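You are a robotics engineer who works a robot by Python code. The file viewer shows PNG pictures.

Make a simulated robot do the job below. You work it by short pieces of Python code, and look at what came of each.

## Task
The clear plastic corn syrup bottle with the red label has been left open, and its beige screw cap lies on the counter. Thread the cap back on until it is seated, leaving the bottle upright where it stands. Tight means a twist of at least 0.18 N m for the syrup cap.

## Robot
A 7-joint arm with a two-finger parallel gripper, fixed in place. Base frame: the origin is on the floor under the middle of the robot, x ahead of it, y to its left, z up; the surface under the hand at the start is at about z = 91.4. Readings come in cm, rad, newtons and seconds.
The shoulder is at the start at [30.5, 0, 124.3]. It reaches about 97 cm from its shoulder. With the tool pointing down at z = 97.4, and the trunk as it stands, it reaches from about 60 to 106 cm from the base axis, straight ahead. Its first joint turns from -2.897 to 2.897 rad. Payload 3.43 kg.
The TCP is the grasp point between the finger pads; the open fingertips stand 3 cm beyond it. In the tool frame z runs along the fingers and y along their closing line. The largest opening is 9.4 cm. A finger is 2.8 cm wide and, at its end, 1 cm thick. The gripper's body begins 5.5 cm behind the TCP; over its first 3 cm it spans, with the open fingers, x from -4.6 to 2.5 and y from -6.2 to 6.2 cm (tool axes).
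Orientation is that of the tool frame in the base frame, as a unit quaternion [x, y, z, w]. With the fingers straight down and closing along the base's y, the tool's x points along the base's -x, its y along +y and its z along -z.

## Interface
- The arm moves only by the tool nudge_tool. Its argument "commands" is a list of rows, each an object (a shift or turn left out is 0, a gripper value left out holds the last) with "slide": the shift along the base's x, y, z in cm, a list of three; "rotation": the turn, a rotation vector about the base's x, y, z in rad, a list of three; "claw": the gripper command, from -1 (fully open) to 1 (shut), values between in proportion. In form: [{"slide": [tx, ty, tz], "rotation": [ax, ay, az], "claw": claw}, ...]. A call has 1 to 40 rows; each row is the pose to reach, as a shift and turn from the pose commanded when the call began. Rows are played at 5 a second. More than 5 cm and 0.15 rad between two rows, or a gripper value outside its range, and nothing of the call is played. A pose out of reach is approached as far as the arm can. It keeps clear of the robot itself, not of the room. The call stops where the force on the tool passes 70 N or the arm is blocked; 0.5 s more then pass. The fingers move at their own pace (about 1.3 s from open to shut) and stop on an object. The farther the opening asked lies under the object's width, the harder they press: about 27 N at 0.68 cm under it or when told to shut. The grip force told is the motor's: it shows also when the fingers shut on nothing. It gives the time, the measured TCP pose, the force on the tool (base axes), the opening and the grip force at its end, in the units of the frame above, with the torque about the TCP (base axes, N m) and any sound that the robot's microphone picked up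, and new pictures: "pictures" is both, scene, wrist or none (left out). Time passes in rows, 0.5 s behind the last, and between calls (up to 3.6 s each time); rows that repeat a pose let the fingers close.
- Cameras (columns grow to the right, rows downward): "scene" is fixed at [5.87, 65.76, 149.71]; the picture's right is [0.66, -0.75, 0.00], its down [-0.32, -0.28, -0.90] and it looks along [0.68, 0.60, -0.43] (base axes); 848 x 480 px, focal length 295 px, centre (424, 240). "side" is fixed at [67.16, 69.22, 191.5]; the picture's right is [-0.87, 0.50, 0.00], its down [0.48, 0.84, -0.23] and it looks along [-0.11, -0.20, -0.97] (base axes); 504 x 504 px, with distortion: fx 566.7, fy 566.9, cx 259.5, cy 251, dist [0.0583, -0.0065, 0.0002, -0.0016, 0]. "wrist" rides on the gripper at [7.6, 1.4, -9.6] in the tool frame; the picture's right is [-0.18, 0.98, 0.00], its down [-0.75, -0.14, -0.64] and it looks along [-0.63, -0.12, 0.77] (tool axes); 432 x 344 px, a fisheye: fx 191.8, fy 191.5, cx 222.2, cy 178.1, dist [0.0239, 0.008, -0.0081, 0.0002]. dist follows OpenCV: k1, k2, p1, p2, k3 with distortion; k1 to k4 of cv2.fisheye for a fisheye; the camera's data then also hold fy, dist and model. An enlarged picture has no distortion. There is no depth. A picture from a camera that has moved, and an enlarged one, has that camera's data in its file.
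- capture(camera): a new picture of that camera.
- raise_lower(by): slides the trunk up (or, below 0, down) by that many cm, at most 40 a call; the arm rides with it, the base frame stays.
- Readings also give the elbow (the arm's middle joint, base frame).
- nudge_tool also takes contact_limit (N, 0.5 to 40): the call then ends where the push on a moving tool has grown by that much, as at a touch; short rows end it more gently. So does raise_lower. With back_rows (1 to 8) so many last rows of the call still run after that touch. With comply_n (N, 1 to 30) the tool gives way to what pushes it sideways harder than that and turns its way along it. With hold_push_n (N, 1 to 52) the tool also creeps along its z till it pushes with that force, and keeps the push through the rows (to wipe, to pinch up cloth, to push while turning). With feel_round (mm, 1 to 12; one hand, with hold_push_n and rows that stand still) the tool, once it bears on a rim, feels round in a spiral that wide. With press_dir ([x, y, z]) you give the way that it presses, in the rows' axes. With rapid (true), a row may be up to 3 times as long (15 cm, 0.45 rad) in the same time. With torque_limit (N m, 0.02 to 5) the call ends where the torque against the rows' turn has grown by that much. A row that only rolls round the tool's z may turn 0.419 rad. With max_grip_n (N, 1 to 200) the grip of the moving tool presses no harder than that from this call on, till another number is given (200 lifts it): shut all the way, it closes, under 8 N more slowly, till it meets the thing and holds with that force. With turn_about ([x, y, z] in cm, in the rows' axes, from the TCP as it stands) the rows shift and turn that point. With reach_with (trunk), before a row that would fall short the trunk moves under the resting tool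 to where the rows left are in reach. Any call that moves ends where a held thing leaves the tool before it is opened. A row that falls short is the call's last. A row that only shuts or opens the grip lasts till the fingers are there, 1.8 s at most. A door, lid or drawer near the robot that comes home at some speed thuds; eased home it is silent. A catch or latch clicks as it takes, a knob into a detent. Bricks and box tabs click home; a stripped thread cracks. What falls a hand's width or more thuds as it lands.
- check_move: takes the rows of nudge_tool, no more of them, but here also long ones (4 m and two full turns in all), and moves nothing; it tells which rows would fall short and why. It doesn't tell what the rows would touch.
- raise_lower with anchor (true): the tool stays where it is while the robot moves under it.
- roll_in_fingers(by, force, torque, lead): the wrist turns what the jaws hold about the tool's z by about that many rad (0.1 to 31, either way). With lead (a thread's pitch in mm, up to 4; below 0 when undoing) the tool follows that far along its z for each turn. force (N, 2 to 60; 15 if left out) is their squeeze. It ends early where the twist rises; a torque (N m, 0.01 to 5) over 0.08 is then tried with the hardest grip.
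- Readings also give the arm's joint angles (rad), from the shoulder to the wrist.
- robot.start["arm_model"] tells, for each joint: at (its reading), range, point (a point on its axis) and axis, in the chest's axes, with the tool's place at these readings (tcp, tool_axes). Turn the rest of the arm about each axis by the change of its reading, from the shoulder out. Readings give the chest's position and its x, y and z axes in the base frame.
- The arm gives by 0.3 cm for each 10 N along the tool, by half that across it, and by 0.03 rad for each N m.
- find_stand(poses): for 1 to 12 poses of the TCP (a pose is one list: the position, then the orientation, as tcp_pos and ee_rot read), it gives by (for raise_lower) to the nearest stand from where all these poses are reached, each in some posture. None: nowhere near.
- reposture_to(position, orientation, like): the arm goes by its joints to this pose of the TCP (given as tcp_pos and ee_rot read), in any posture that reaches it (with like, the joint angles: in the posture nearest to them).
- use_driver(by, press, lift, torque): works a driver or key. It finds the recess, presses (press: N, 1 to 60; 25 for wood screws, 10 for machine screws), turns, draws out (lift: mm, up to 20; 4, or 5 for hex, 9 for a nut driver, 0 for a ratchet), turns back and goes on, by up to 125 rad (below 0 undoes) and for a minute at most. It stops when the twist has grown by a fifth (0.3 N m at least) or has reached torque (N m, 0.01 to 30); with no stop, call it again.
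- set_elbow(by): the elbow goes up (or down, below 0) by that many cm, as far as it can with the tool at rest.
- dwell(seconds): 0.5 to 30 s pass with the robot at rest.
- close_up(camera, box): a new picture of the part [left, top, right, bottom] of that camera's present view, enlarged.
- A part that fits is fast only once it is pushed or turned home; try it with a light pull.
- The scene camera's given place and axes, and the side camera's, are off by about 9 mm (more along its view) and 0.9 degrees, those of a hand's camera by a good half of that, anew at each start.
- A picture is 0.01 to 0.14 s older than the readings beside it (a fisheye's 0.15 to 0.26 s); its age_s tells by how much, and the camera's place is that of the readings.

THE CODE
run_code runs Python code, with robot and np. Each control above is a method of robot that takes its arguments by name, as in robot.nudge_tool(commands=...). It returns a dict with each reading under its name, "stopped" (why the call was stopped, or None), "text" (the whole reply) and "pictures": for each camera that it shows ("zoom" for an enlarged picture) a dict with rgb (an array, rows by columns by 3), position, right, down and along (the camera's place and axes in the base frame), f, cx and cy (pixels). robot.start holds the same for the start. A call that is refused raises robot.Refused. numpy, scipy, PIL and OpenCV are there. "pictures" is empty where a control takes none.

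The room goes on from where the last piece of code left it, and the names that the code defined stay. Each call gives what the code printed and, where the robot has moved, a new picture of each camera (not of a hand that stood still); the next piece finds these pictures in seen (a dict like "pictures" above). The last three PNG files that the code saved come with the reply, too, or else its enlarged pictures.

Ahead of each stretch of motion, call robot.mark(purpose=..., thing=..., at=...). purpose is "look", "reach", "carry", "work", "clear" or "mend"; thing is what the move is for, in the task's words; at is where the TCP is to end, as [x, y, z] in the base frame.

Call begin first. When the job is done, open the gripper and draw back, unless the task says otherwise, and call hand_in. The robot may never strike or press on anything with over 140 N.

Request:
begin()

```text
The code runs in /workdir/runs/start0.
clock: 0.0
tcp_pos: [32.48, 61.66, 130.86]
ee_rot: [0.0, 1.0, -0.001, 0.0]
force: [0.2, -0.1, -1.0]
torque: [-0.01, 0.03, 0.03]
width: 9.4
gripper_force: 0.1
joint angles: [-2.11, 1.827, 1.192, 1.194, -1.686, -2.011, 0.841]
elbow: [13.78, 35.02, 135.78]
trunk travel left (down, up): [-35.8, 13.2]
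chest position: [30.6, 0.16, 124.22]
chest axes: [[1.0, 0.0, -0.0009], [0.0, 1.0, -0.0014], [0.0009, 0.0014, 1.0]]
at 0 s; pictures: scene, wrist, side
```

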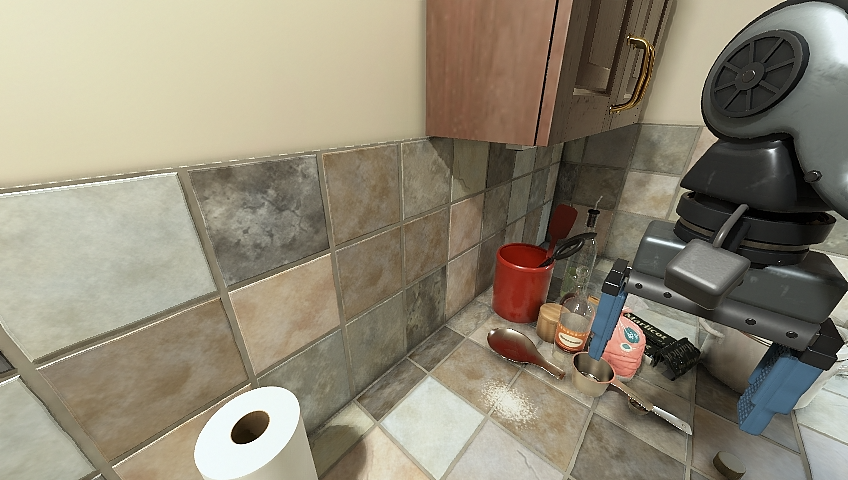

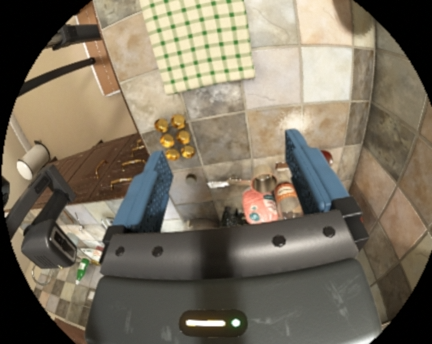

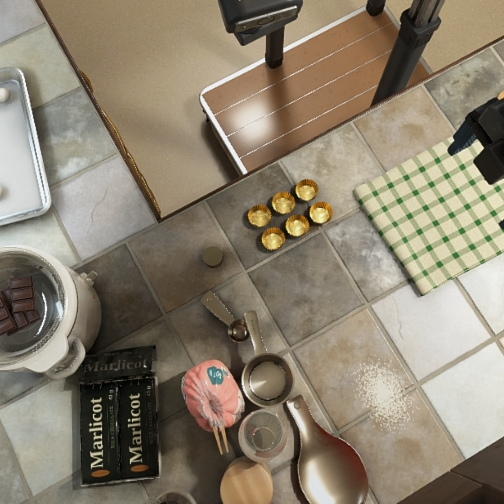

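```python
from PIL import Image
import json
print(robot.start.keys())
print(robot.start["arm_model"])
for k,v in robot.start["pictures"].items():
    print(k,{a:b for a,b in v.items() if a!='rgb'})
z1=robot.close_up(camera="scene",box=[520,250,650,380])
z2=robot.close_up(camera="side",box=[210,380,320,490])
z3=robot.close_up(camera="side",box=[170,215,254,299])
for z in (z1,z2,z3):
    print(z['text'])
    print({a:(b if a!='rgb' else b.shape) for a,b in z['pictures']['zoom'].items()})
```

```text
dict_keys(['stopped', 'text', 'clock', 'tcp_pos', 'ee_rot', 'force', 'torque', 'width', 'gripper_force', 'joint angles', 'elbow', 'trunk travel left (down, up)', 'chest position', 'chest axes', 'pictures', 'arm_model'])
{'at': [-2.10958, 1.82823, 1.19258, 1.19328, -1.68686, -2.01027, 0.84038], 'range': [[-2.86234, 2.86234], [-1.46608, 2.16421], [-2.56563, 2.56563], [0.03491, 2.56563], [-2.86234, 2.86234], [-2.00713, 2.00713], [-3.00197, 3.00197]], 'point': [[-0.12, -0.19, 10.11], [-0.11, -0.17, 0.11], [-6.11, 9.85, 3.2], [-16.81, 34.79, 11.79], [-12.93, 44.93, 17.09], [1.72, 61.29, 27.47], [1.72, 61.31, 20.47]], 'axis': [[0.0009, 0.0014, -1.0], [0.8583, 0.5131, 0.0015], [-0.4964, 0.8297, 0.2552], [0.1964, 0.3938, -0.898], [0.6031, 0.6736, 0.4273], [0.7452, -0.6669, -0.0005], [0.001, 0.0019, -1.0]], 'slides': [False, False, False, False, False, False, False], 'tcp': [1.74, 61.33, 6.97], 'tool_axes': [[-1.0, -0.0004, -0.001], [-0.0004, 1.0, 0.0019], [0.001, 0.0019, -1.0]]}
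scene {'position': array([  5.87,  65.76, 149.71]), 'right': array([ 0.6621, -0.7494,  0.    ]), 'down': array([-0.3201, -0.2828, -0.9042]), 'along': array([ 0.6776,  0.5986, -0.4272]), 'f': 295.3, 'cx': 424.0, 'cy': 240.0, 'age_s': 0.022}
wrist {'position': array([ 24.83,  63.1 , 140.61]), 'right': array([0.1836, 0.983 , 0.0014]), 'down': array([ 0.7547, -0.1418,  0.6406]), 'along': array([ 0.63  , -0.1166, -0.7679]), 'f': 191.8, 'cx': 222.2, 'cy': 178.1, 'fy': 191.5, 'dist': array([ 0.0239,  0.008 , -0.0081,  0.0002]), 'model': 'fisheye', 'age_s': 0.221}
side {'position': array([ 67.16,  69.22, 191.5 ]), 'right': array([-0.8681,  0.4964,  0.    ]), 'down': array([ 0.4833,  0.845 , -0.2288]), 'along': array([-0.1136, -0.1986, -0.9735]), 'f': 566.7, 'cx': 259.5, 'cy': 251.0, 'fy': 566.9, 'dist': array([ 0.0583, -0.0065,  0.0002, -0.0016,  0.    ]), 'model': 'radial', 'age_s': 0.023}
3.69 times; it has an f, cx and cy of its own
{'position': array([  5.87,  65.76, 149.71]), 'right': array([ 0.6621, -0.7494,  0.    ]), 'down': array([-0.3201, -0.2828, -0.9042]), 'along': array([ 0.6776,  0.5986, -0.4272]), 'f': 1090.4, 'cx': -170.5, 'cy': -36.9, 'age_s': 0.022, 'rgb': (480, 848, 3)}
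4.60 times; it has an f, cx and cy of its own
{'position': array([ 67.16,  69.22, 191.5 ]), 'right': array([-0.8681,  0.4964,  0.    ]), 'down': array([ 0.4833,  0.845 , -0.2288]), 'along': array([-0.1136, -0.1986, -0.9735]), 'f': 2604.1, 'cx': 226.5, 'cy': -586.9, 'age_s': 0.023, 'rgb': (504, 504, 3)}
6.00 times; it has an f, cx and cy of its own
{'position': array([ 67.16,  69.22, 191.5 ]), 'right': array([-0.8681,  0.4964,  0.    ]), 'down': array([ 0.4833,  0.845 , -0.2288]), 'along': array([-0.1136, -0.1986, -0.9735]), 'f': 3399.8, 'cx': 536.2, 'cy': 215.9, 'age_s': 0.023, 'rgb': (504, 504, 3)}
at 0 s; pictures: 002_zoom.png, 003_zoom.png, 004_zoom.png
```

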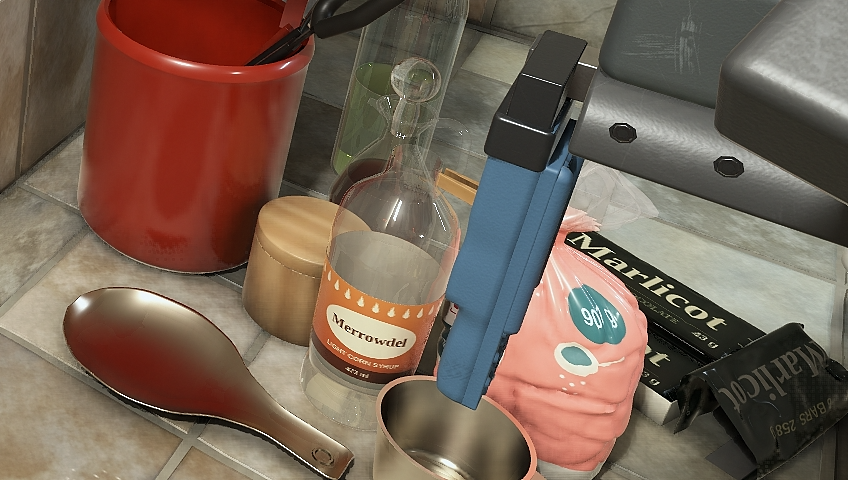

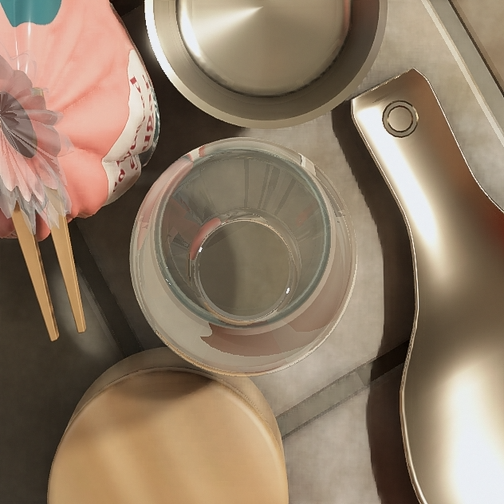

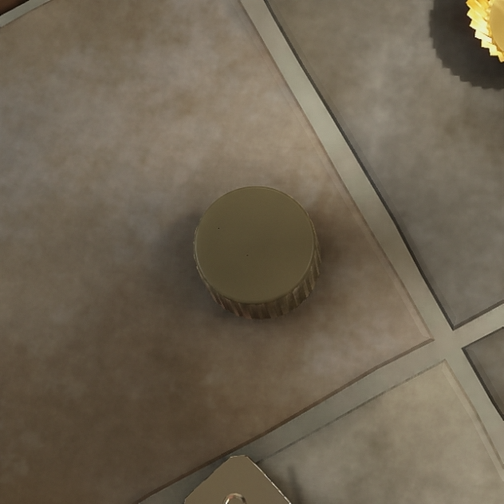

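```python
import cv2
def ray(p,u,v):
    f=p['f']; fy=p.get('fy',f)
    m=p.get('model')
    K=np.array([[f,0,p['cx']],[0,fy,p['cy']],[0,0,1.]])
    if m=='fisheye':
        x,y=cv2.fisheye.undistortPoints(np.array([[[u,v]]],float),K,np.array(p['dist'],float))[0,0]
    elif m=='radial':
        x,y=cv2.undistortPoints(np.array([[[u,v]]],float),K,np.array(p['dist'],float))[0,0]
    else:
        x,y=(u-p['cx'])/f,(v-p['cy'])/fy
    d=x*np.array(p['right'])+y*np.array(p['down'])+np.array(p['along'])
    return np.array(p['position'],float),d/np.linalg.norm(d)
def onz(p,u,v,z):
    o,d=ray(p,u,v); return o+d*(z-o[2])/d[2]
def tri(rs):
    A=np.zeros((3,3));b=np.zeros(3)
    for o,d in rs:
        M=np.eye(3)-np.outer(d,d);A+=M;b+=M@o
    X=np.linalg.solve(A,b)
    return X,[np.linalg.norm((np.eye(3)-np.outer(d,d))@(X-o)) for o,d in rs]
def proj(p,X):
    X=np.atleast_2d(np.array(X,float))
    R=np.array([p['right'],p['down'],p['along']])
    c=(X-p['position'])@R.T
    f=p['f']; fy=p.get('fy',f); m=p.get('model')
    K=np.array([[f,0,p['cx']],[0,fy,p['cy']],[0,0,1.]])
    if m=='fisheye':
        return cv2.fisheye.projectPoints(c[None],np.zeros(3),np.zeros(3),K,np.array(p['dist'],float))[0][0]
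    if m=='radial':
        return cv2.projectPoints(c,np.zeros(3),np.zeros(3),K,np.array(p['dist'],float))[0][:,0]
    return np.c_[f*c[:,0]/c[:,2]+p['cx'],fy*c[:,1]/c[:,2]+p['cy']]
np.set_printoptions(precision=3,suppress=True)
Z1,Z2,Z3=[z['pictures']['zoom'] for z in (z1,z2,z3)]
Z4=robot.close_up(camera="scene",box=[690,400,770,480])['pictures']['zoom']
Z5=robot.close_up(camera="scene",box=[545,250,625,330])['pictures']['zoom']
Z6=robot.close_up(camera="side",box=[222,395,306,479])['pictures']['zoom']
print(onz(Z3,255,244,93.4), onz(Z3,196,244,93.4),onz(Z3,315,244,93.4))
print(tri([ray(Z1,415,80),ray(Z2,244,271)]))
```

```text
[63.358 45.819 93.4  ] [64.873 44.952 93.4  ] [61.817 46.7   93.4  ]
(array([ 69.947,  75.795, 116.08 ]), [np.float64(0.6012422657430053), np.float64(0.6012422657429884)])
at 0 s; pictures: 005_zoom.png, 006_zoom.png, 007_zoom.png
```

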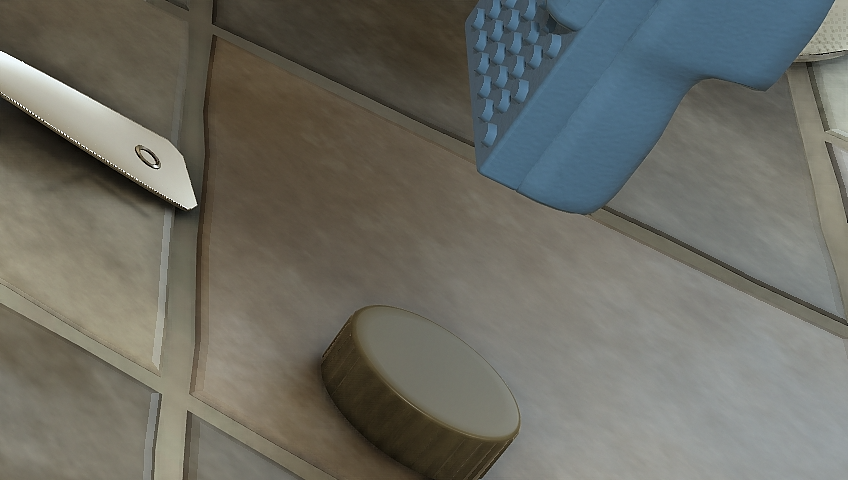

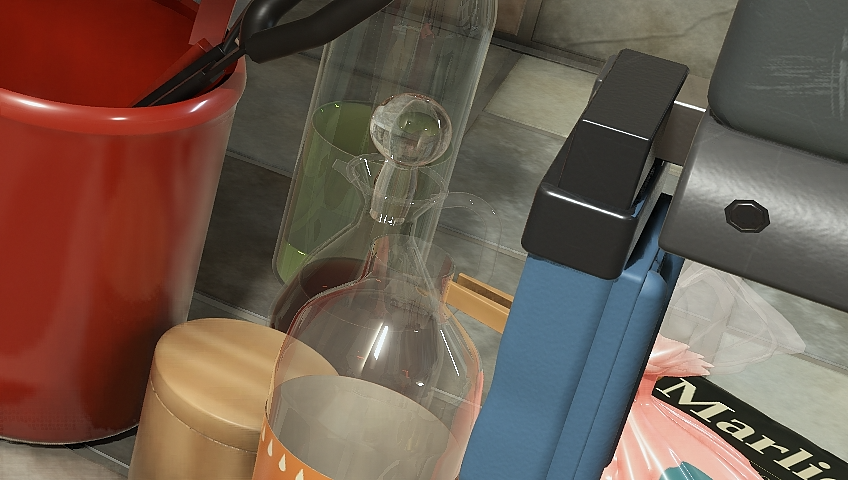

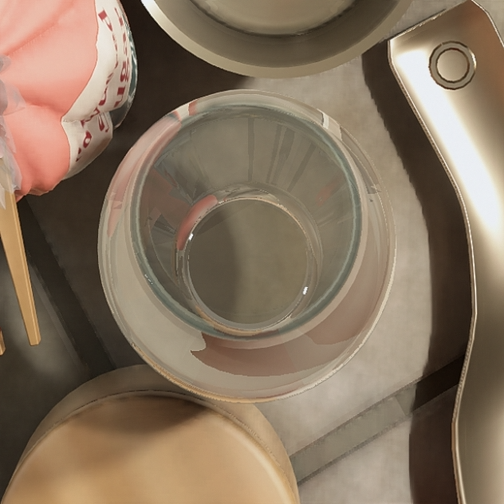

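```python
def crop(p,box,s,name,gain=True):
    im=p['rgb'][box[1]:box[3],box[0]:box[2]].astype(float)
    if gain:
        lo,hi=np.percentile(im,[0.5,99.5]); im=np.clip((im-lo)/(hi-lo),0,1)*255
    im=cv2.resize(im.astype(np.uint8),None,fx=s,fy=s,interpolation=cv2.INTER_CUBIC)
    Image.fromarray(im).save(name)
crop(Z5,[330,190,500,340],5,'a.png')
crop(Z6,[150,160,350,360],4,'b.png')
print(tri([ray(Z5,412,252),ray(Z6,248,263)]))
print(tri([ray(Z4,437,372),ray(Z3,255,244)]))
Z7=robot.close_up(camera="scene",box=[470,170,720,420])['pictures']['zoom']
Image.fromarray(Z7['rgb']).save('c.png')
```

```text
(array([ 70.192,  75.44 , 111.132]), [np.float64(0.12055372968013707), np.float64(0.12055372968011743)])
(array([63.341, 45.685, 93.293]), [np.float64(0.10553455991465414), np.float64(0.10553455991466715)])
at 0 s; pictures: a.png, b.png, c.png
```

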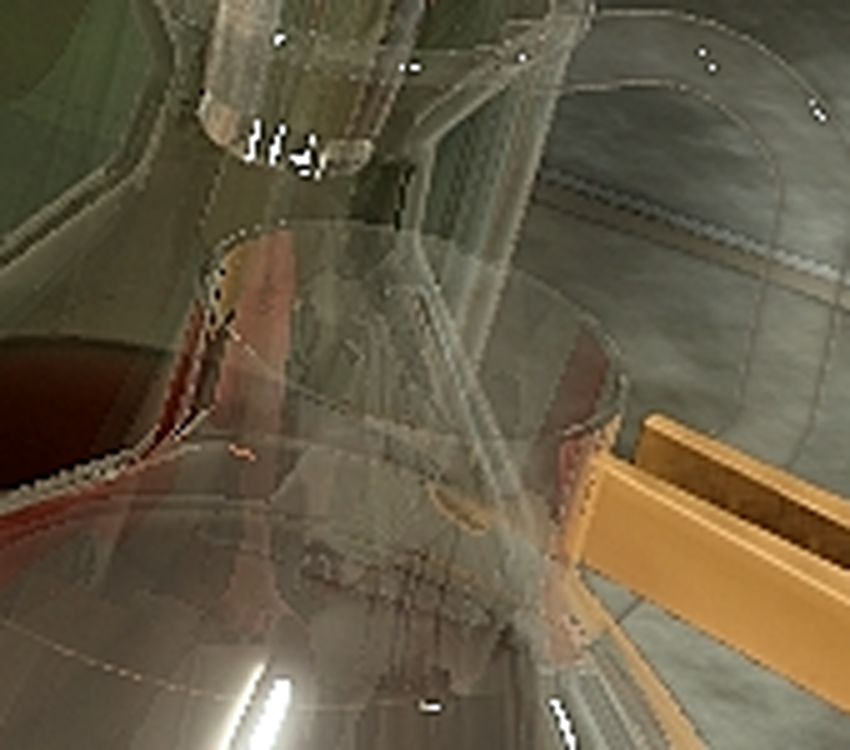

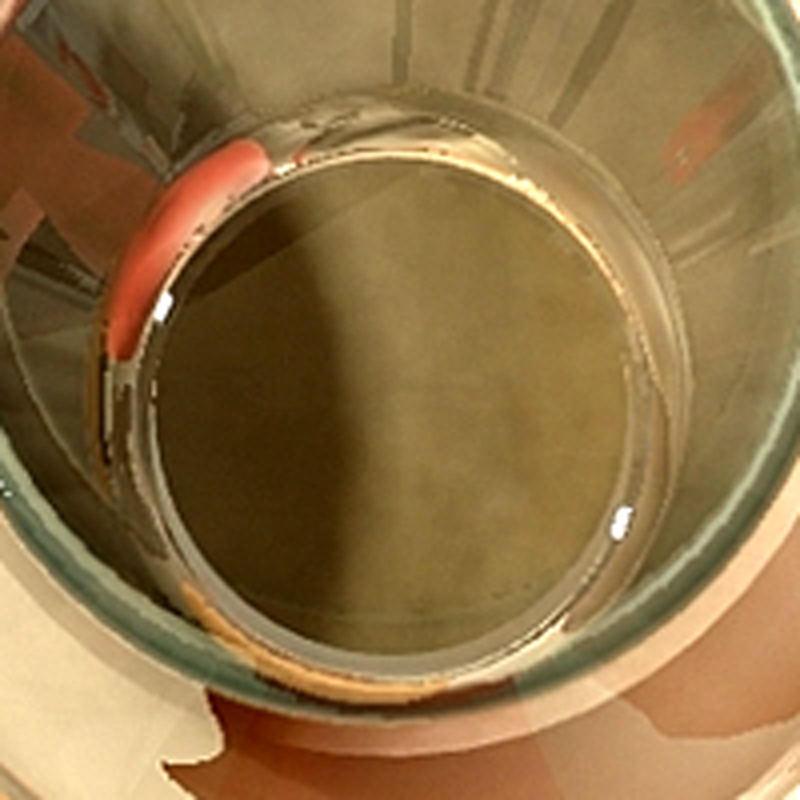

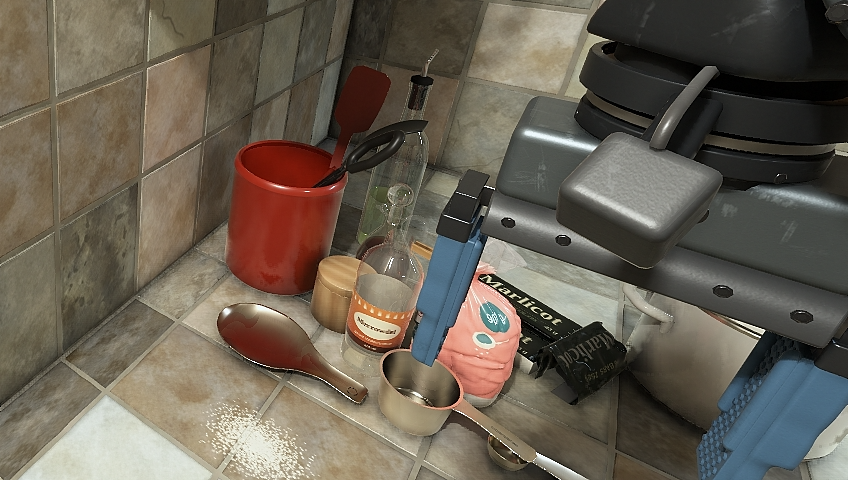

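```python
S=robot.start['pictures']['scene']; D=robot.start['pictures']['side']; W0=robot.start['pictures']['wrist']
print(onz(S,356,400,91.4),onz(S,407,357,91.4),onz(S,447,322,91.4))
def ony(p,u,v,y):
    o,d=ray(p,u,v); return o+d*(y-o[1])/d[1]
yw=onz(S,407,357,91.4)[1]
c0=ony(S,427,135,yw); print('cab back',c0)
print('cab front',onz(S,548,146,c0[2]),onz(S,640,122,c0[2]))
print(tri([ray(Z5,413,256),ray(Z6,249.2,264.5)]))
for z in (140,150,170): print(onz(D,504,462,z),onz(D,440,503,z))
Z8=robot.close_up(camera="scene",box=[400,0,760,200])['pictures']['zoom']
Z9=robot.close_up(camera="side",box=[300,300,504,504])['pictures']['zoom']
Z10=robot.close_up(camera="side",box=[130,330,304,504])['pictures']['zoom']
```

```text
[ 28.231 105.049  91.4  ] [ 43.929 105.083  91.4  ] [ 60.913 105.451  91.4  ]
cab back [ 51.255 105.083 143.7  ]
cab front [ 51.472  81.885 143.7  ] [123.522  80.669 143.7  ]
(array([ 70.196,  75.434, 110.983]), [np.float64(0.17988755607315463), np.float64(0.1798875560731517)])
[ 52.276  84.89  140.   ] [ 58.778  84.912 140.   ]
[ 55.166  81.847 150.   ] [ 60.406  81.865 150.   ]
[ 60.946  75.762 170.   ] [ 63.661  75.771 170.   ]
at 0 s; pictures: 009_zoom.png, 010_zoom.png, 011_zoom.png
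```

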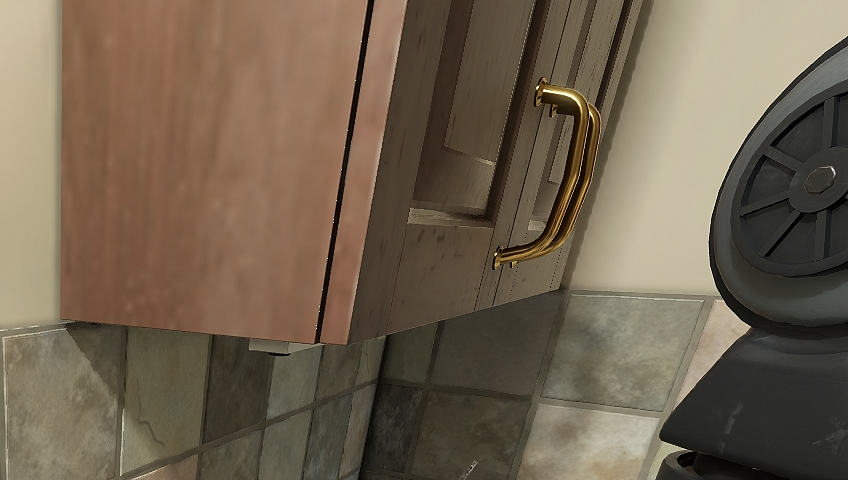

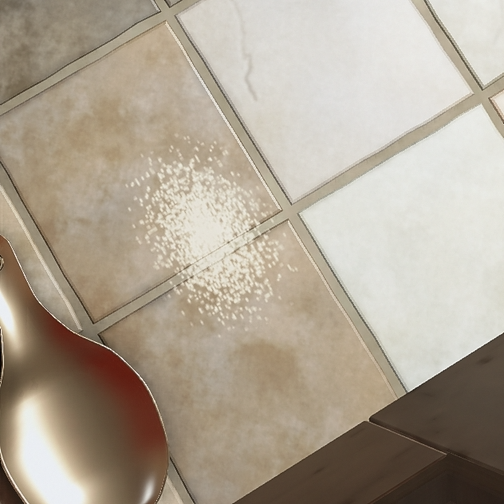

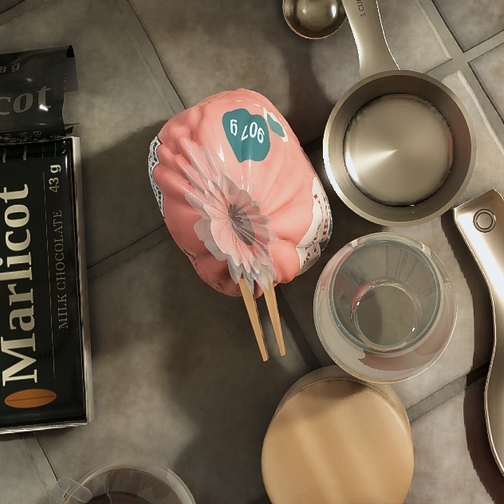

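```python
from scipy.spatial.transform import Rotation as Rot
print('bag top',tri([ray(Z5,720,315),ray(Z10,228,228)]))
print('clip',tri([ray(Z5,450,283),ray(Z10,283,355)]))
print('crock base',onz(Z7,270,275,91.4))
tcp0=np.array(robot.start['tcp_pos'])
for yaw in (0,0.8,1.57,2.4,3.0,-1.57):
    rows=[{"slide":list(np.array([63.3,45.7,104])-tcp0),"rotation":[0,0,yaw]},
          {"slide":list(np.array([63.3,45.7,94.7])-tcp0),"rotation":[0,0,yaw]},
          {"slide":list(np.array([63.3,48,118])-tcp0),"rotation":[0,0,yaw]},
          {"slide":list(np.array([70.2,75.4,119])-tcp0),"rotation":[0,0,yaw]},
          {"slide":list(np.array([70.2,75.4,112])-tcp0),"rotation":[0,0,yaw]}]
    r=robot.check_move(commands=rows); print(yaw,r['text'])
print({k:v for k,v in r.items() if k!='pictures'})
print(robot.find_stand(poses=[[63.3,45.7,94.7,0,1,0,0],[70.2,75.4,112,0,1,0,0]]))
```

```text
bag top (array([ 74.749,  67.257, 110.293]), [np.float64(1.1802647575075653), np.float64(1.1802647575075405)])
clip (array([ 75.576,  74.75 , 107.149]), [np.float64(0.20645814351486638), np.float64(0.20645814351484)])
crock base [77.638 92.444 91.4  ]
0 would fall short: row 4, 5 (row 4: the arm would meet the robot's body; short by 26.6 cm and 0.0 rad; no clear posture reaches the last pose from here; with reach_with the robot looks for a place from which the rows are in reach)
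0.8 would fall short: row 4, 5 (row 4: the arm would meet the robot's body; short by 26.3 cm and 0.0 rad; no clear posture reaches the last pose from here; with reach_with the robot looks for a place from which the rows are in reach)
1.57 would fall short: row 4, 5 (row 4: the arm would meet the robot's body; short by 26.4 cm and 0.0 rad; no clear posture reaches the last pose from here; with reach_with the robot looks for a place from which the rows are in reach)
2.4 would fall short: row 4, 5 (row 4: the arm would meet the robot's body; short by 26.4 cm and 0.0 rad; no clear posture reaches the last pose from here; with reach_with the robot looks for a place from which the rows are in reach)
3.0 would fall short: row 4, 5 (row 4: the arm would meet the robot's body; short by 26.4 cm and 0.0 rad; no clear posture reaches the last pose from here; with reach_with the robot looks for a place from which the rows are in reach)
-1.57 would fall short: row 4, 5 (row 4: the arm would meet the robot's body; short by 26.8 cm and 0.0 rad; no clear posture reaches the last pose from here; with reach_with the robot looks for a place from which the rows are in reach)
{'stopped': None, 'text': "would fall short: row 4, 5 (row 4: the arm would meet the robot's body; short by 26.8 cm and 0.0 rad; no clear posture reaches the last pose from here; with reach_with the robot looks for a place from which the rows are in reach)", 'would fall short': "row 4, 5 (row 4: the arm would meet the robot's body; short by 26.8 cm and 0.0 rad; no clear posture reaches the last pose from here; with reach_with the robot looks for a place from which the rows are in reach)"}
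{'stopped': None, 'text': 'by: None', 'by': None, 'pictures': {}}
at 0 s; pictures: scene, wrist, side
```

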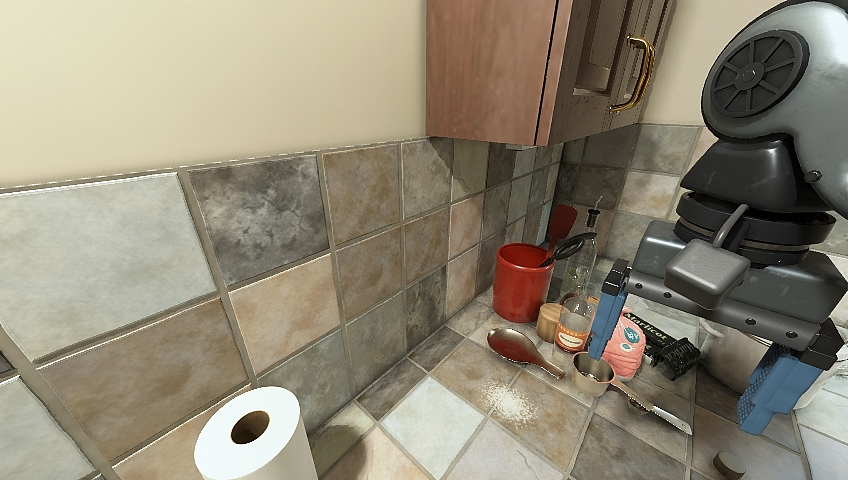

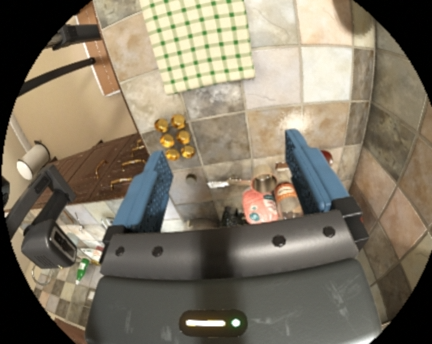

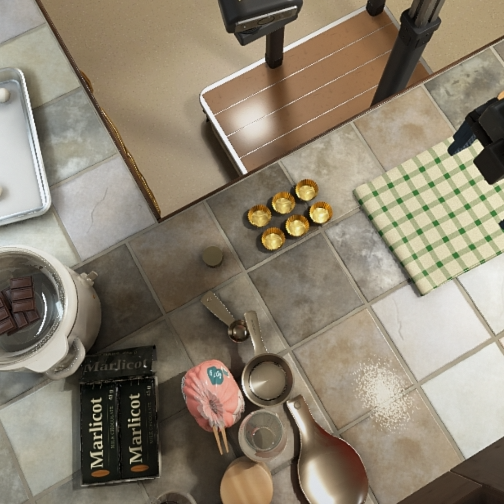

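```python
am=robot.start['arm_model']
CH=np.array(robot.start['chest position']); CA=np.array(robot.start['chest axes']).T
def fk(q,ch=None):
    ch=CH if ch is None else ch
    R=np.eye(3);t=np.zeros(3);pts=[]
    for i in range(7):
        p=np.array(am['point'][i]);a=np.array(am['axis'][i]);a=a/np.linalg.norm(a)
        pts.append(R@p+t)
        Ri=Rot.from_rotvec(a*(q[i]-am['at'][i])).as_matrix()
        t=R@(p-Ri@p)+t;R=R@Ri
    P=R@np.array(am['tcp'])+t
    RT=R@np.array(am['tool_axes']).T
    return CA@P+ch,CA@RT,[CA@p+ch for p in pts]
q0=np.array(robot.start['joint angles'])
print(fk(q0))
for q4 in (0.035,0.1,0.2,0.3,0.4,0.5,0.6,0.8):
    q=q0.copy();q[3]=q4;_,_,pts=fk(q);print(q4,np.linalg.norm(pts[5]-pts[1]))
def Rtool(az,th):
    az,th=np.radians(az),np.radians(th)
    h=np.array([np.cos(az),np.sin(az),0]);up=np.array([0,0,1.])
    z=h*np.sin(th)-up*np.cos(th); x=-h*np.cos(th)-up*np.sin(th); y=np.cross(z,x)
    return np.c_[x,y,z]
print(Rtool(0,0))
F1=robot.close_up(camera="scene",box=[700,310,848,450])['pictures']['zoom']
F2=robot.close_up(camera="wrist",box=[100,110,370,250])['pictures']['zoom']
F3=robot.close_up(camera="side",box=[404,85,504,185])['pictures']['zoom']
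```

```text
(array([ 32.316,  61.494, 131.056]), array([[-1.,  0., -0.],
       [ 0.,  1., -0.],
       [ 0., -0., -1.]]), [array([ 30.489,  -0.016, 134.33 ]), array([ 30.49,  -0.01, 124.33]), array([ 24.487,  10.015, 127.397]), array([ 13.778,  34.971, 135.931]), array([ 17.662,  45.12 , 141.21 ]), array([ 32.319,  61.496, 151.556]), array([ 32.311,  61.501, 144.556])])
0.035 76.12813075702705
0.1 76.29822271324066
0.2 76.40307067016069
0.3 76.31762239508798
0.4 76.04209365866022
0.5 75.57718043260658
0.6 74.92405735681069
0.8 73.06025708932833
[[-1. -0.  0.]
 [-0.  1.  0.]
 [-0.  0. -1.]]
at 0 s; pictures: 020_zoom.png, 021_zoom.png, 022_zoom.png
```

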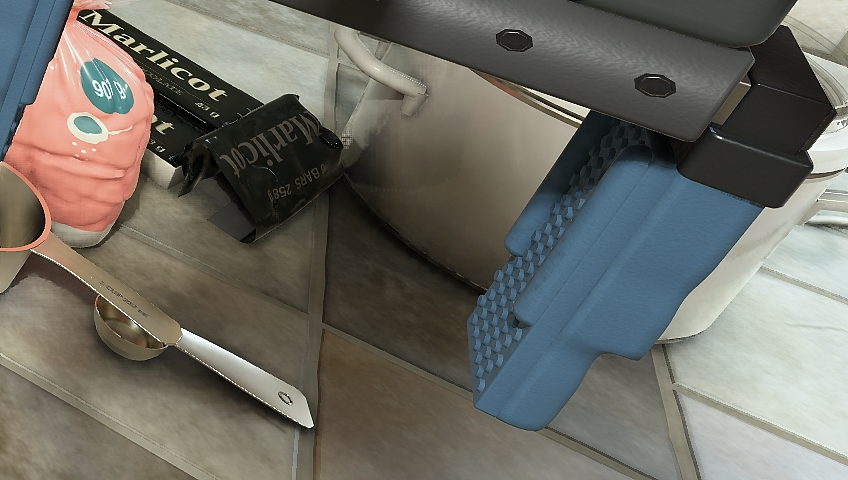

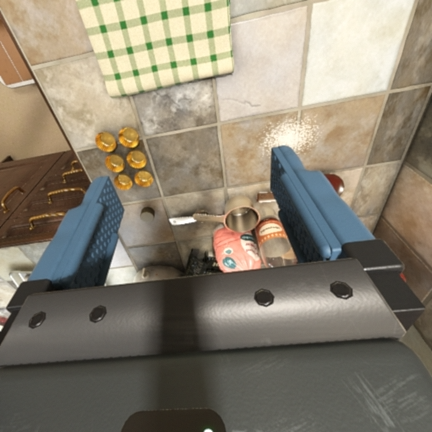

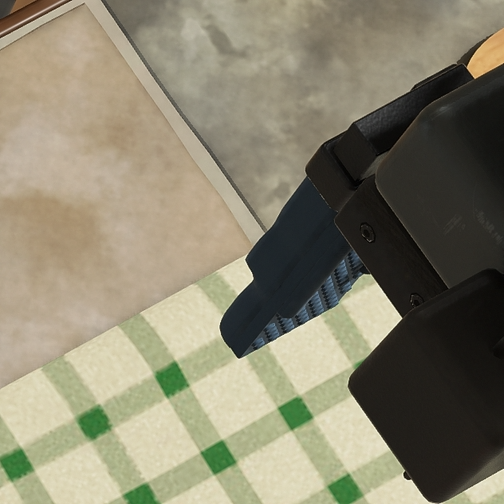

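```python
for nm,p,uv in [('tipfar',F1,(468,320)),('tipnear',F1,(475,405)),('tipouter',F1,(535,430)),('Ltip',Z1,(475,409)),('Ltip outer',Z1,(440,393)),('Ltip far',Z1,(500,360))]:
    print(nm,onz(p,*uv,tcp0[2]-3)-tcp0)
for nm,p,uv in [('tipfar',F1,(468,320)),('tipnear',F1,(475,405)),('wing near',F1,(515,318)),('wing far',F1,(506,245))]:
    print(nm,ony(p,*uv,tcp0[1]-4.7)-tcp0)
print(onz(F3,240,357,tcp0[2]-3)-tcp0)
G1=robot.close_up(camera="wrist",box=[130,135,200,205])['pictures']['zoom']
G2=robot.close_up(camera="wrist",box=[265,115,335,185])['pictures']['zoom']
G3=robot.close_up(camera="wrist",box=[235,155,315,235])['pictures']['zoom']
print({a:(b if a!='rgb' else b.shape) for a,b in G1.items()})
```

```text
tipfar [ 1.729 -4.206 -3.   ]
tipnear [-0.901 -4.208 -3.   ]
tipouter [-0.793 -5.122 -3.   ]
Ltip [-0.875  5.178 -3.   ]
Ltip outer [-0.901  5.983 -3.   ]
Ltip far [ 1.362  5.107 -3.   ]
tipfar [ 3.413 -4.7   -4.299]
tipnear [ 0.623 -4.7   -4.295]
wing near [ 1.47 -4.7  -2.21]
wing far [ 4.002 -4.7   -2.198]
[ 1.614 -4.158 -3.   ]
{'position': array([ 24.83,  63.1 , 140.61]), 'right': array([0.184, 0.983, 0.001]), 'down': array([ 0.755, -0.142,  0.641]), 'along': array([ 0.63 , -0.117, -0.768]), 'f': 1052.7, 'cx': 554.4, 'cy': 265.6, 'age_s': 0.221, 'rgb': (432, 432, 3)}
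at 0 s; pictures: 023_zoom.png, 024_zoom.png, 025_zoom.png
```

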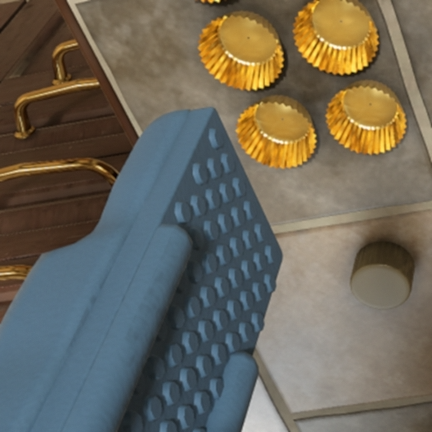

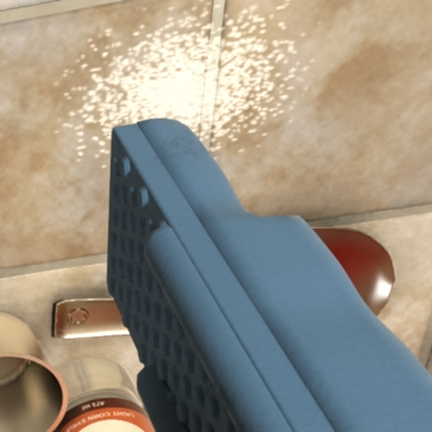

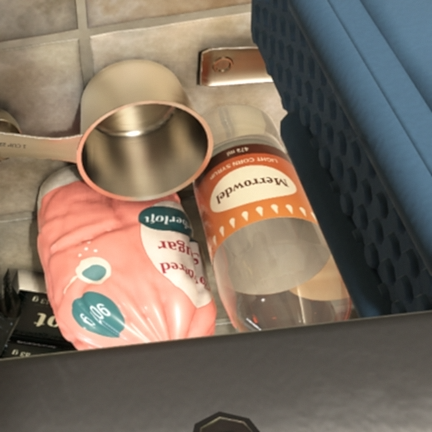

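```python
TH=40
R0=Rot.from_quat(robot.start['ee_rot']).as_matrix()
def row(p,R,p0,Rc,claw=None):
    d={"slide":[float(x) for x in (np.array(p)-p0)],"rotation":[float(x) for x in Rot.from_matrix(R@Rc.T).as_rotvec()]}
    if claw is not None: d['claw']=float(claw)
    return d
def capoff(th):
    # cap bottom centre in tool frame
    R=Rtool(0,th)
    return np.array([1.4,0,3.0])+R.T@np.array([0.15,0,-0.25])
for th in (35,40,45):
  co=capoff(th)
  def pose(c,az): 
    R=Rtool(az,th); return np.array(c)-R@co,R
  for azp in (70,95):
    seq=[pose([63.3,45.7,98],azp),pose([63.3,45.7,91.4],azp),pose([63.3,48,116],azp),pose([68,66,117],85)]+[pose([70.2,75.4,110],a) for a in (90,95,100,105,110,90,70,50,35,30,25,20,15)]
    r=robot.check_move(commands=[row(p,R,tcp0,R0) for p,R in seq]); print(th,azp,r['text'])
```

```text
35 70 would fall short: row 4, 5, 6, 7, 8, 9, 10, 11, 12, 13, 14, 15, 16, 17 (row 4: the arm would meet the robot's body; short by 7.5 cm and 0.105 rad; no clear posture reaches the last pose from here; with reach_with the robot looks for a place from which the rows are in reach)
35 95 would fall short: row 4, 5, 6, 7, 8, 9, 10, 11, 12, 13, 14, 15, 16, 17 (row 4: the arm would meet the robot's body; short by 11.2 cm and 0.105 rad; no clear posture reaches the last pose from here; with reach_with the robot looks for a place from which the rows are in reach)
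40 70 would fall short: row 4, 5, 6, 7, 8, 9, 10, 11, 12, 13, 14, 15, 16, 17 (row 4: the arm would meet the robot's body; short by 5.8 cm and 0.087 rad; no clear posture reaches the last pose from here; it does with the tool turned by [0.367, -0.279, 0.244] rad about the base axes; with reach_with the robot looks for a place from which the rows are in reach)
40 95 would fall short: row 4, 5, 6, 7, 8, 9, 10, 11, 12, 13, 14, 15, 16, 17 (row 4: the arm would meet the robot's body; short by 10.2 cm and 0.087 rad; no clear posture reaches the last pose from here; it does with the tool turned by [0.367, -0.279, 0.244] rad about the base axes; with reach_with the robot looks for a place from which the rows are in reach)
45 70 would fall short: row 4, 5, 6, 7, 8, 9, 10, 11, 12, 13, 14, 15, 16, 17 (row 4: the arm would meet the robot's body; short by 5.5 cm and 0.087 rad; no clear posture reaches the last pose from here; it does with the tool turned by [0.349, -0.297, 0.262] rad about the base axes; with reach_with the robot looks for a place from which the rows are in reach)
45 95 would fall short: row 1, 2, 3, 4, 5, 6, 7, 8, 9, 10, 11, 12, 13, 14, 15, 16, 17 (row 1: the arm would meet the robot's body; short by 0.7 cm and 0.035 rad; no clear posture reaches the last pose from here; it does with the tool turned by [0.349, -0.297, 0.262] rad about the base axes; with reach_with the robot looks for a place from which the rows are in reach)
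at 0 s; pictures: scene, wrist, side
```

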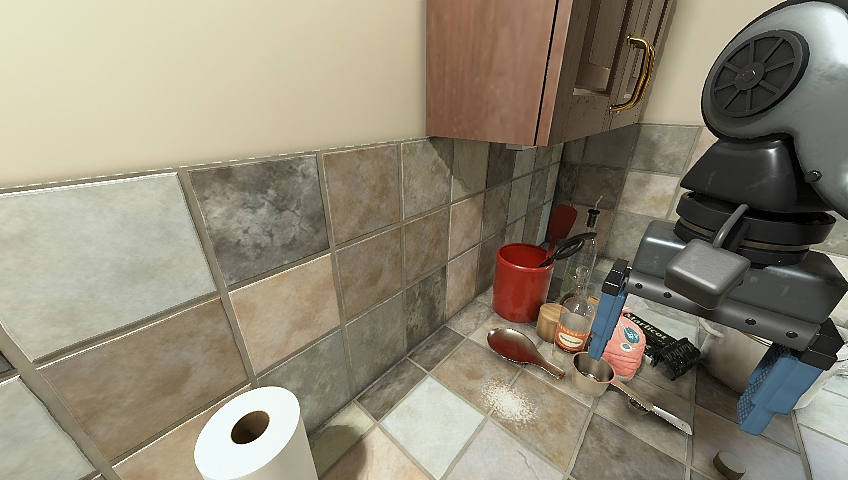

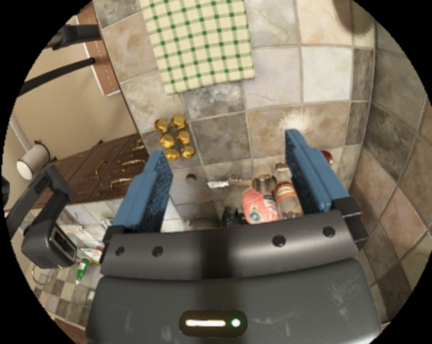

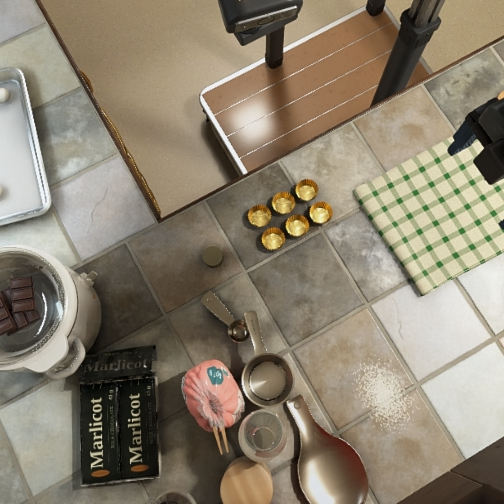

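```python
def pose(c,az,th=40):
    R=Rtool(az,th); return np.array(c,float)-R@capoff(th),R
def chk(seq,p0=None,Rc=None):
    p0=tcp0 if p0 is None else p0; Rc=R0 if Rc is None else Rc
    return robot.check_move(commands=[row(p,R,p0,Rc) for p,R in seq])['text']
B=[70.2,75.4,110]
for th in (40,50):
    print(th,'direct',chk([pose(B,62,th)]))
    print(th,'ccw',chk([pose(B,a,th) for a in (62,75,85,90,95,100,105,110)]))
    print(th,'cw',chk([pose(B,a,th) for a in (62,50,40,35,30,25,20,15)]))
print(chk([pose([63.3,45.7,98],70),pose([63.3,45.7,91.4],70),pose([63.3,48,116],70)]))
H1=robot.close_up(camera="side",box=[180,0,480,200])['pictures']['zoom']
H2=robot.close_up(camera="wrist",box=[0,130,130,290])['pictures']['zoom']
H3=robot.close_up(camera="wrist",box=[10,0,160,150])['pictures']['zoom']
for n,h in zip('abc',(H1,H2,H3)): Image.fromarray(h['rgb']).save(n+'.png')
```

```text
40 direct would fall short: row 1 (row 1: the arm would meet the robot's body; short by 7.1 cm and 0.209 rad; another posture of the arm reaches the last pose; with reach_with the robot looks for a place from which the rows are in reach)
40 ccw would fall short: row 1, 2, 3, 4, 5, 6, 7, 8 (row 1: the arm would meet the robot's body; short by 7.1 cm and 0.209 rad; no clear posture reaches the last pose from here; it does with the tool turned by [0.14, -0.384, -0.332] rad about the base axes; with reach_with the robot looks for a place from which the rows are in reach)
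40 cw would fall short: row 1, 2, 3, 4, 5, 6, 7, 8 (row 1: the arm would meet the robot's body; short by 7.1 cm and 0.209 rad; no clear posture reaches the last pose from here; it does with the tool turned by [0.367, -0.279, 0.244] rad about the base axes; with reach_with the robot looks for a place from which the rows are in reach)
50 direct would fall short: row 1 (row 1: the arm would meet the robot's body; short by 3.1 cm and 0.105 rad; another posture of the arm reaches the last pose; with reach_with the robot looks for a place from which the rows are in reach)
50 ccw would fall short: row 1, 2, 3, 4, 5, 6, 7, 8 (row 1: the arm would meet the robot's body; short by 3.1 cm and 0.105 rad; another posture of the arm reaches the last pose; with reach_with the robot looks for a place from which the rows are in reach)
50 cw would fall short: row 1, 2, 3, 4, 5, 6, 7, 8 (row 1: the arm would meet the robot's body; short by 3.1 cm and 0.105 rad; no clear posture reaches the last pose from here; it does with the tool turned by [0.332, 0.087, 0.401] rad about the base axes; with reach_with the robot looks for a place from which the rows are in reach)
every row is in reach
at 0 s; pictures: scene, wrist, side, a.png, b.png, c.png
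```

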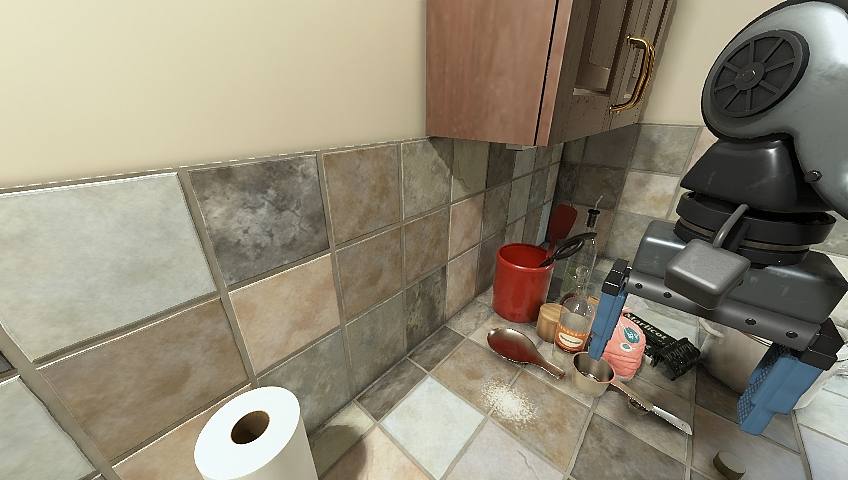

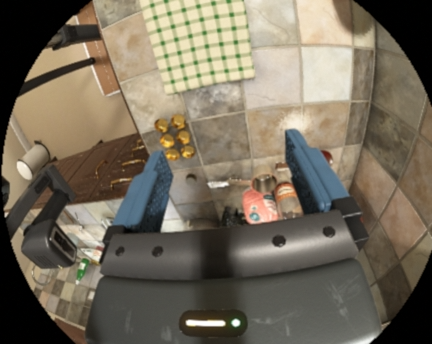

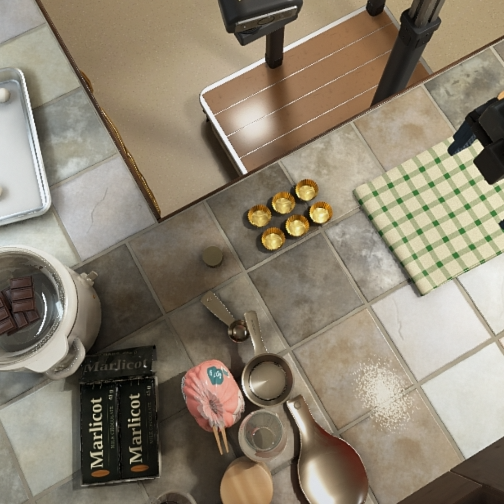

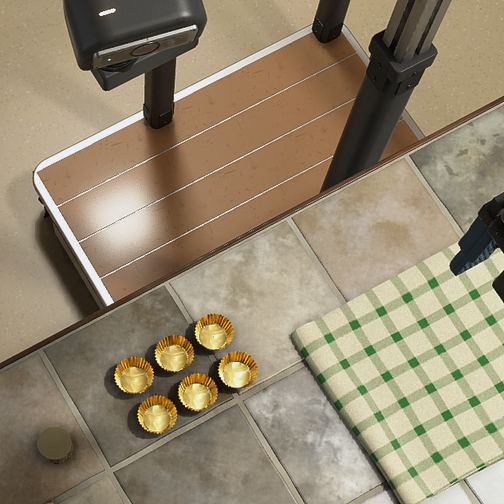

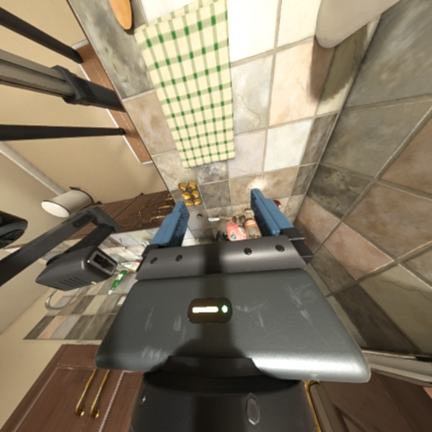

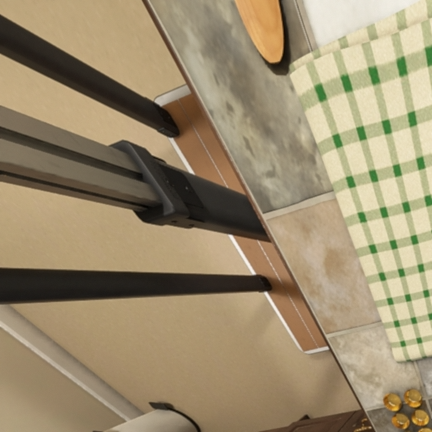

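```python
print(tri([ray(H1,147,48),ray(H2,103,262)]))
print(tri([ray(H1,150,75),ray(H2,105,225)]))
def P7(pr): return [float(x) for x in list(pr[0])+list(Rot.from_matrix(pr[1]).as_quat())]
for th in (35,40,45,50):
    for azs in ((62,),(30,62,95),(25,45,62,80,100),(20,45,62,80,105)):
        print(th,azs,robot.find_stand(poses=[P7(pose(B,a,th)) for a in azs])['text'])
```

```text
(array([ 44.18 ,  31.066, 128.646]), [np.float64(0.1135019713571876), np.float64(0.1135019713572025)])
(array([ 40.75 ,  26.369, 118.174]), [np.float64(0.9980193618778359), np.float64(0.9980193618778315)])
35 (62,) by: None
35 (30, 62, 95) by: None
35 (25, 45, 62, 80, 100) by: None
35 (20, 45, 62, 80, 105) by: None
40 (62,) by: 0.0
40 (30, 62, 95) by: None
40 (25, 45, 62, 80, 100) by: None
40 (20, 45, 62, 80, 105) by: None
45 (62,) by: 0.0
45 (30, 62, 95) by: None
45 (25, 45, 62, 80, 100) by: None
45 (20, 45, 62, 80, 105) by: None
50 (62,) by: 0.0
50 (30, 62, 95) by: None
50 (25, 45, 62, 80, 100) by: None
50 (20, 45, 62, 80, 105) by: None
at 0 s; pictures: scene, wrist, side
```

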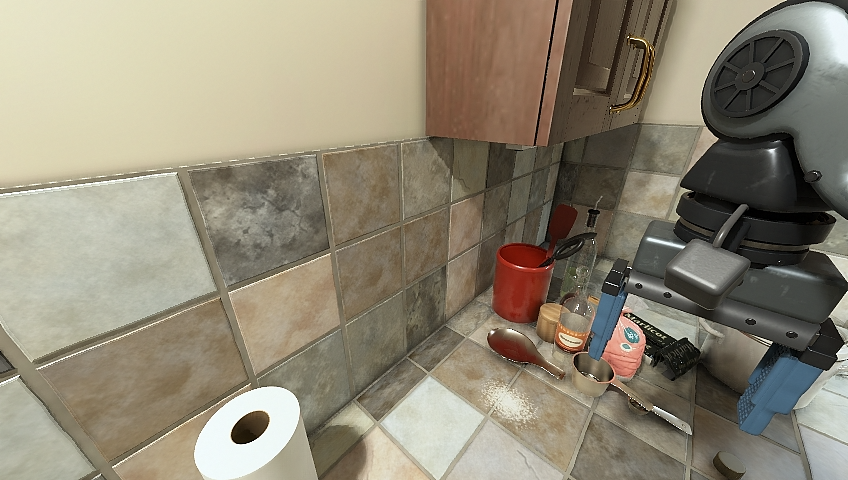

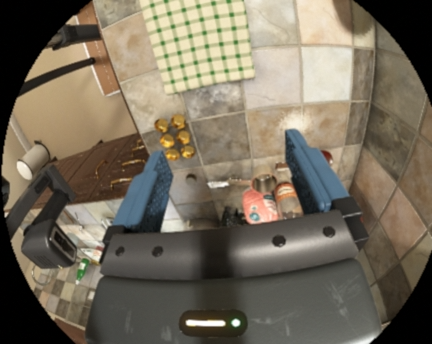

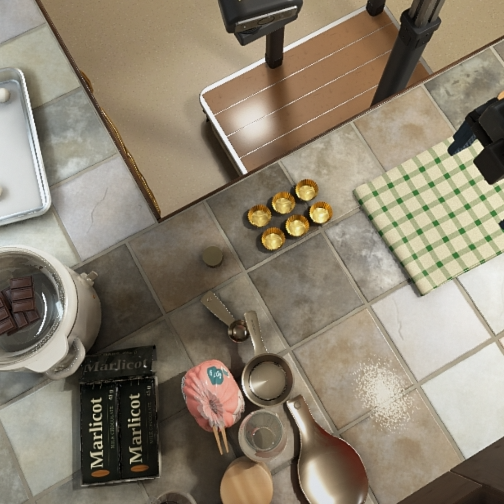

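```python
import time
t=time.time()
for th in (40,50,60,75,90):
    out=[]
    for a in (0,15,30,45,60,75,90,105,120):
        out.append((a,robot.find_stand(poses=[P7(pose(B,a,th))])['by']))
    print(th,out,round(time.time()-t))
```

```text
40 [(0, None), (15, None), (30, None), (45, None), (60, None), (75, 0.0), (90, None), (105, None), (120, None)] 1
50 [(0, None), (15, None), (30, None), (45, None), (60, 10.0), (75, 0.0), (90, 0.0), (105, None), (120, None)] 2
60 [(0, None), (15, None), (30, 0.0), (45, 0.0), (60, 0.0), (75, 0.0), (90, 0.0), (105, 0.0), (120, None)] 3
75 [(0, None), (15, -10.0), (30, 0.0), (45, 0.0), (60, 0.0), (75, 0.0), (90, 0.0), (105, 0.0), (120, None)] 4
90 [(0, None), (15, -10.0), (30, -10.0), (45, -10.0), (60, -10.0), (75, -10.0), (90, -10.0), (105, -10.0), (120, None)] 5
at 0 s; pictures: scene, wrist, side
```

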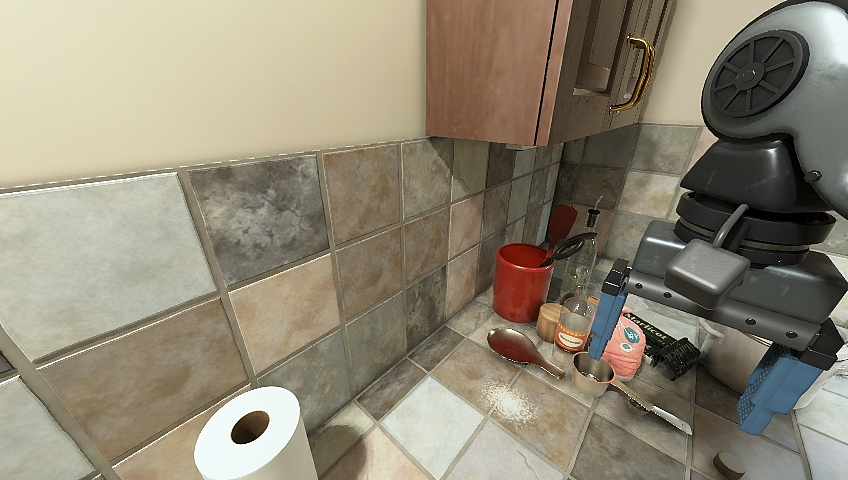

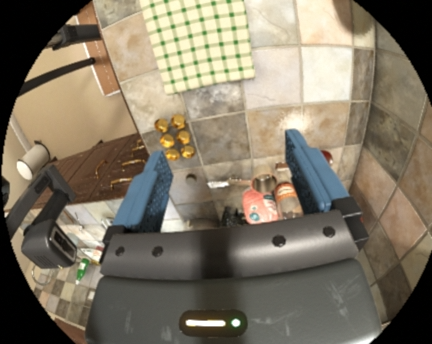

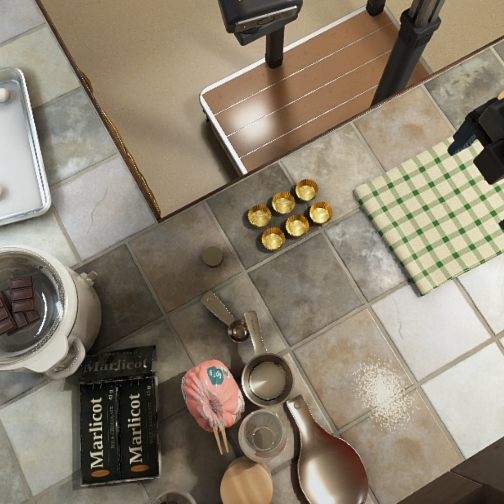

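```python
H4=robot.close_up(camera="wrist",box=[15,160,85,275])['pictures']['zoom']
H5=robot.close_up(camera="side",box=[210,0,320,110])['pictures']['zoom']
H6=robot.close_up(camera="wrist",box=[2,150,50,240])['pictures']['zoom']
```

```text
at 0 s; pictures: 107_zoom.png, 108_zoom.png, 109_zoom.png
```

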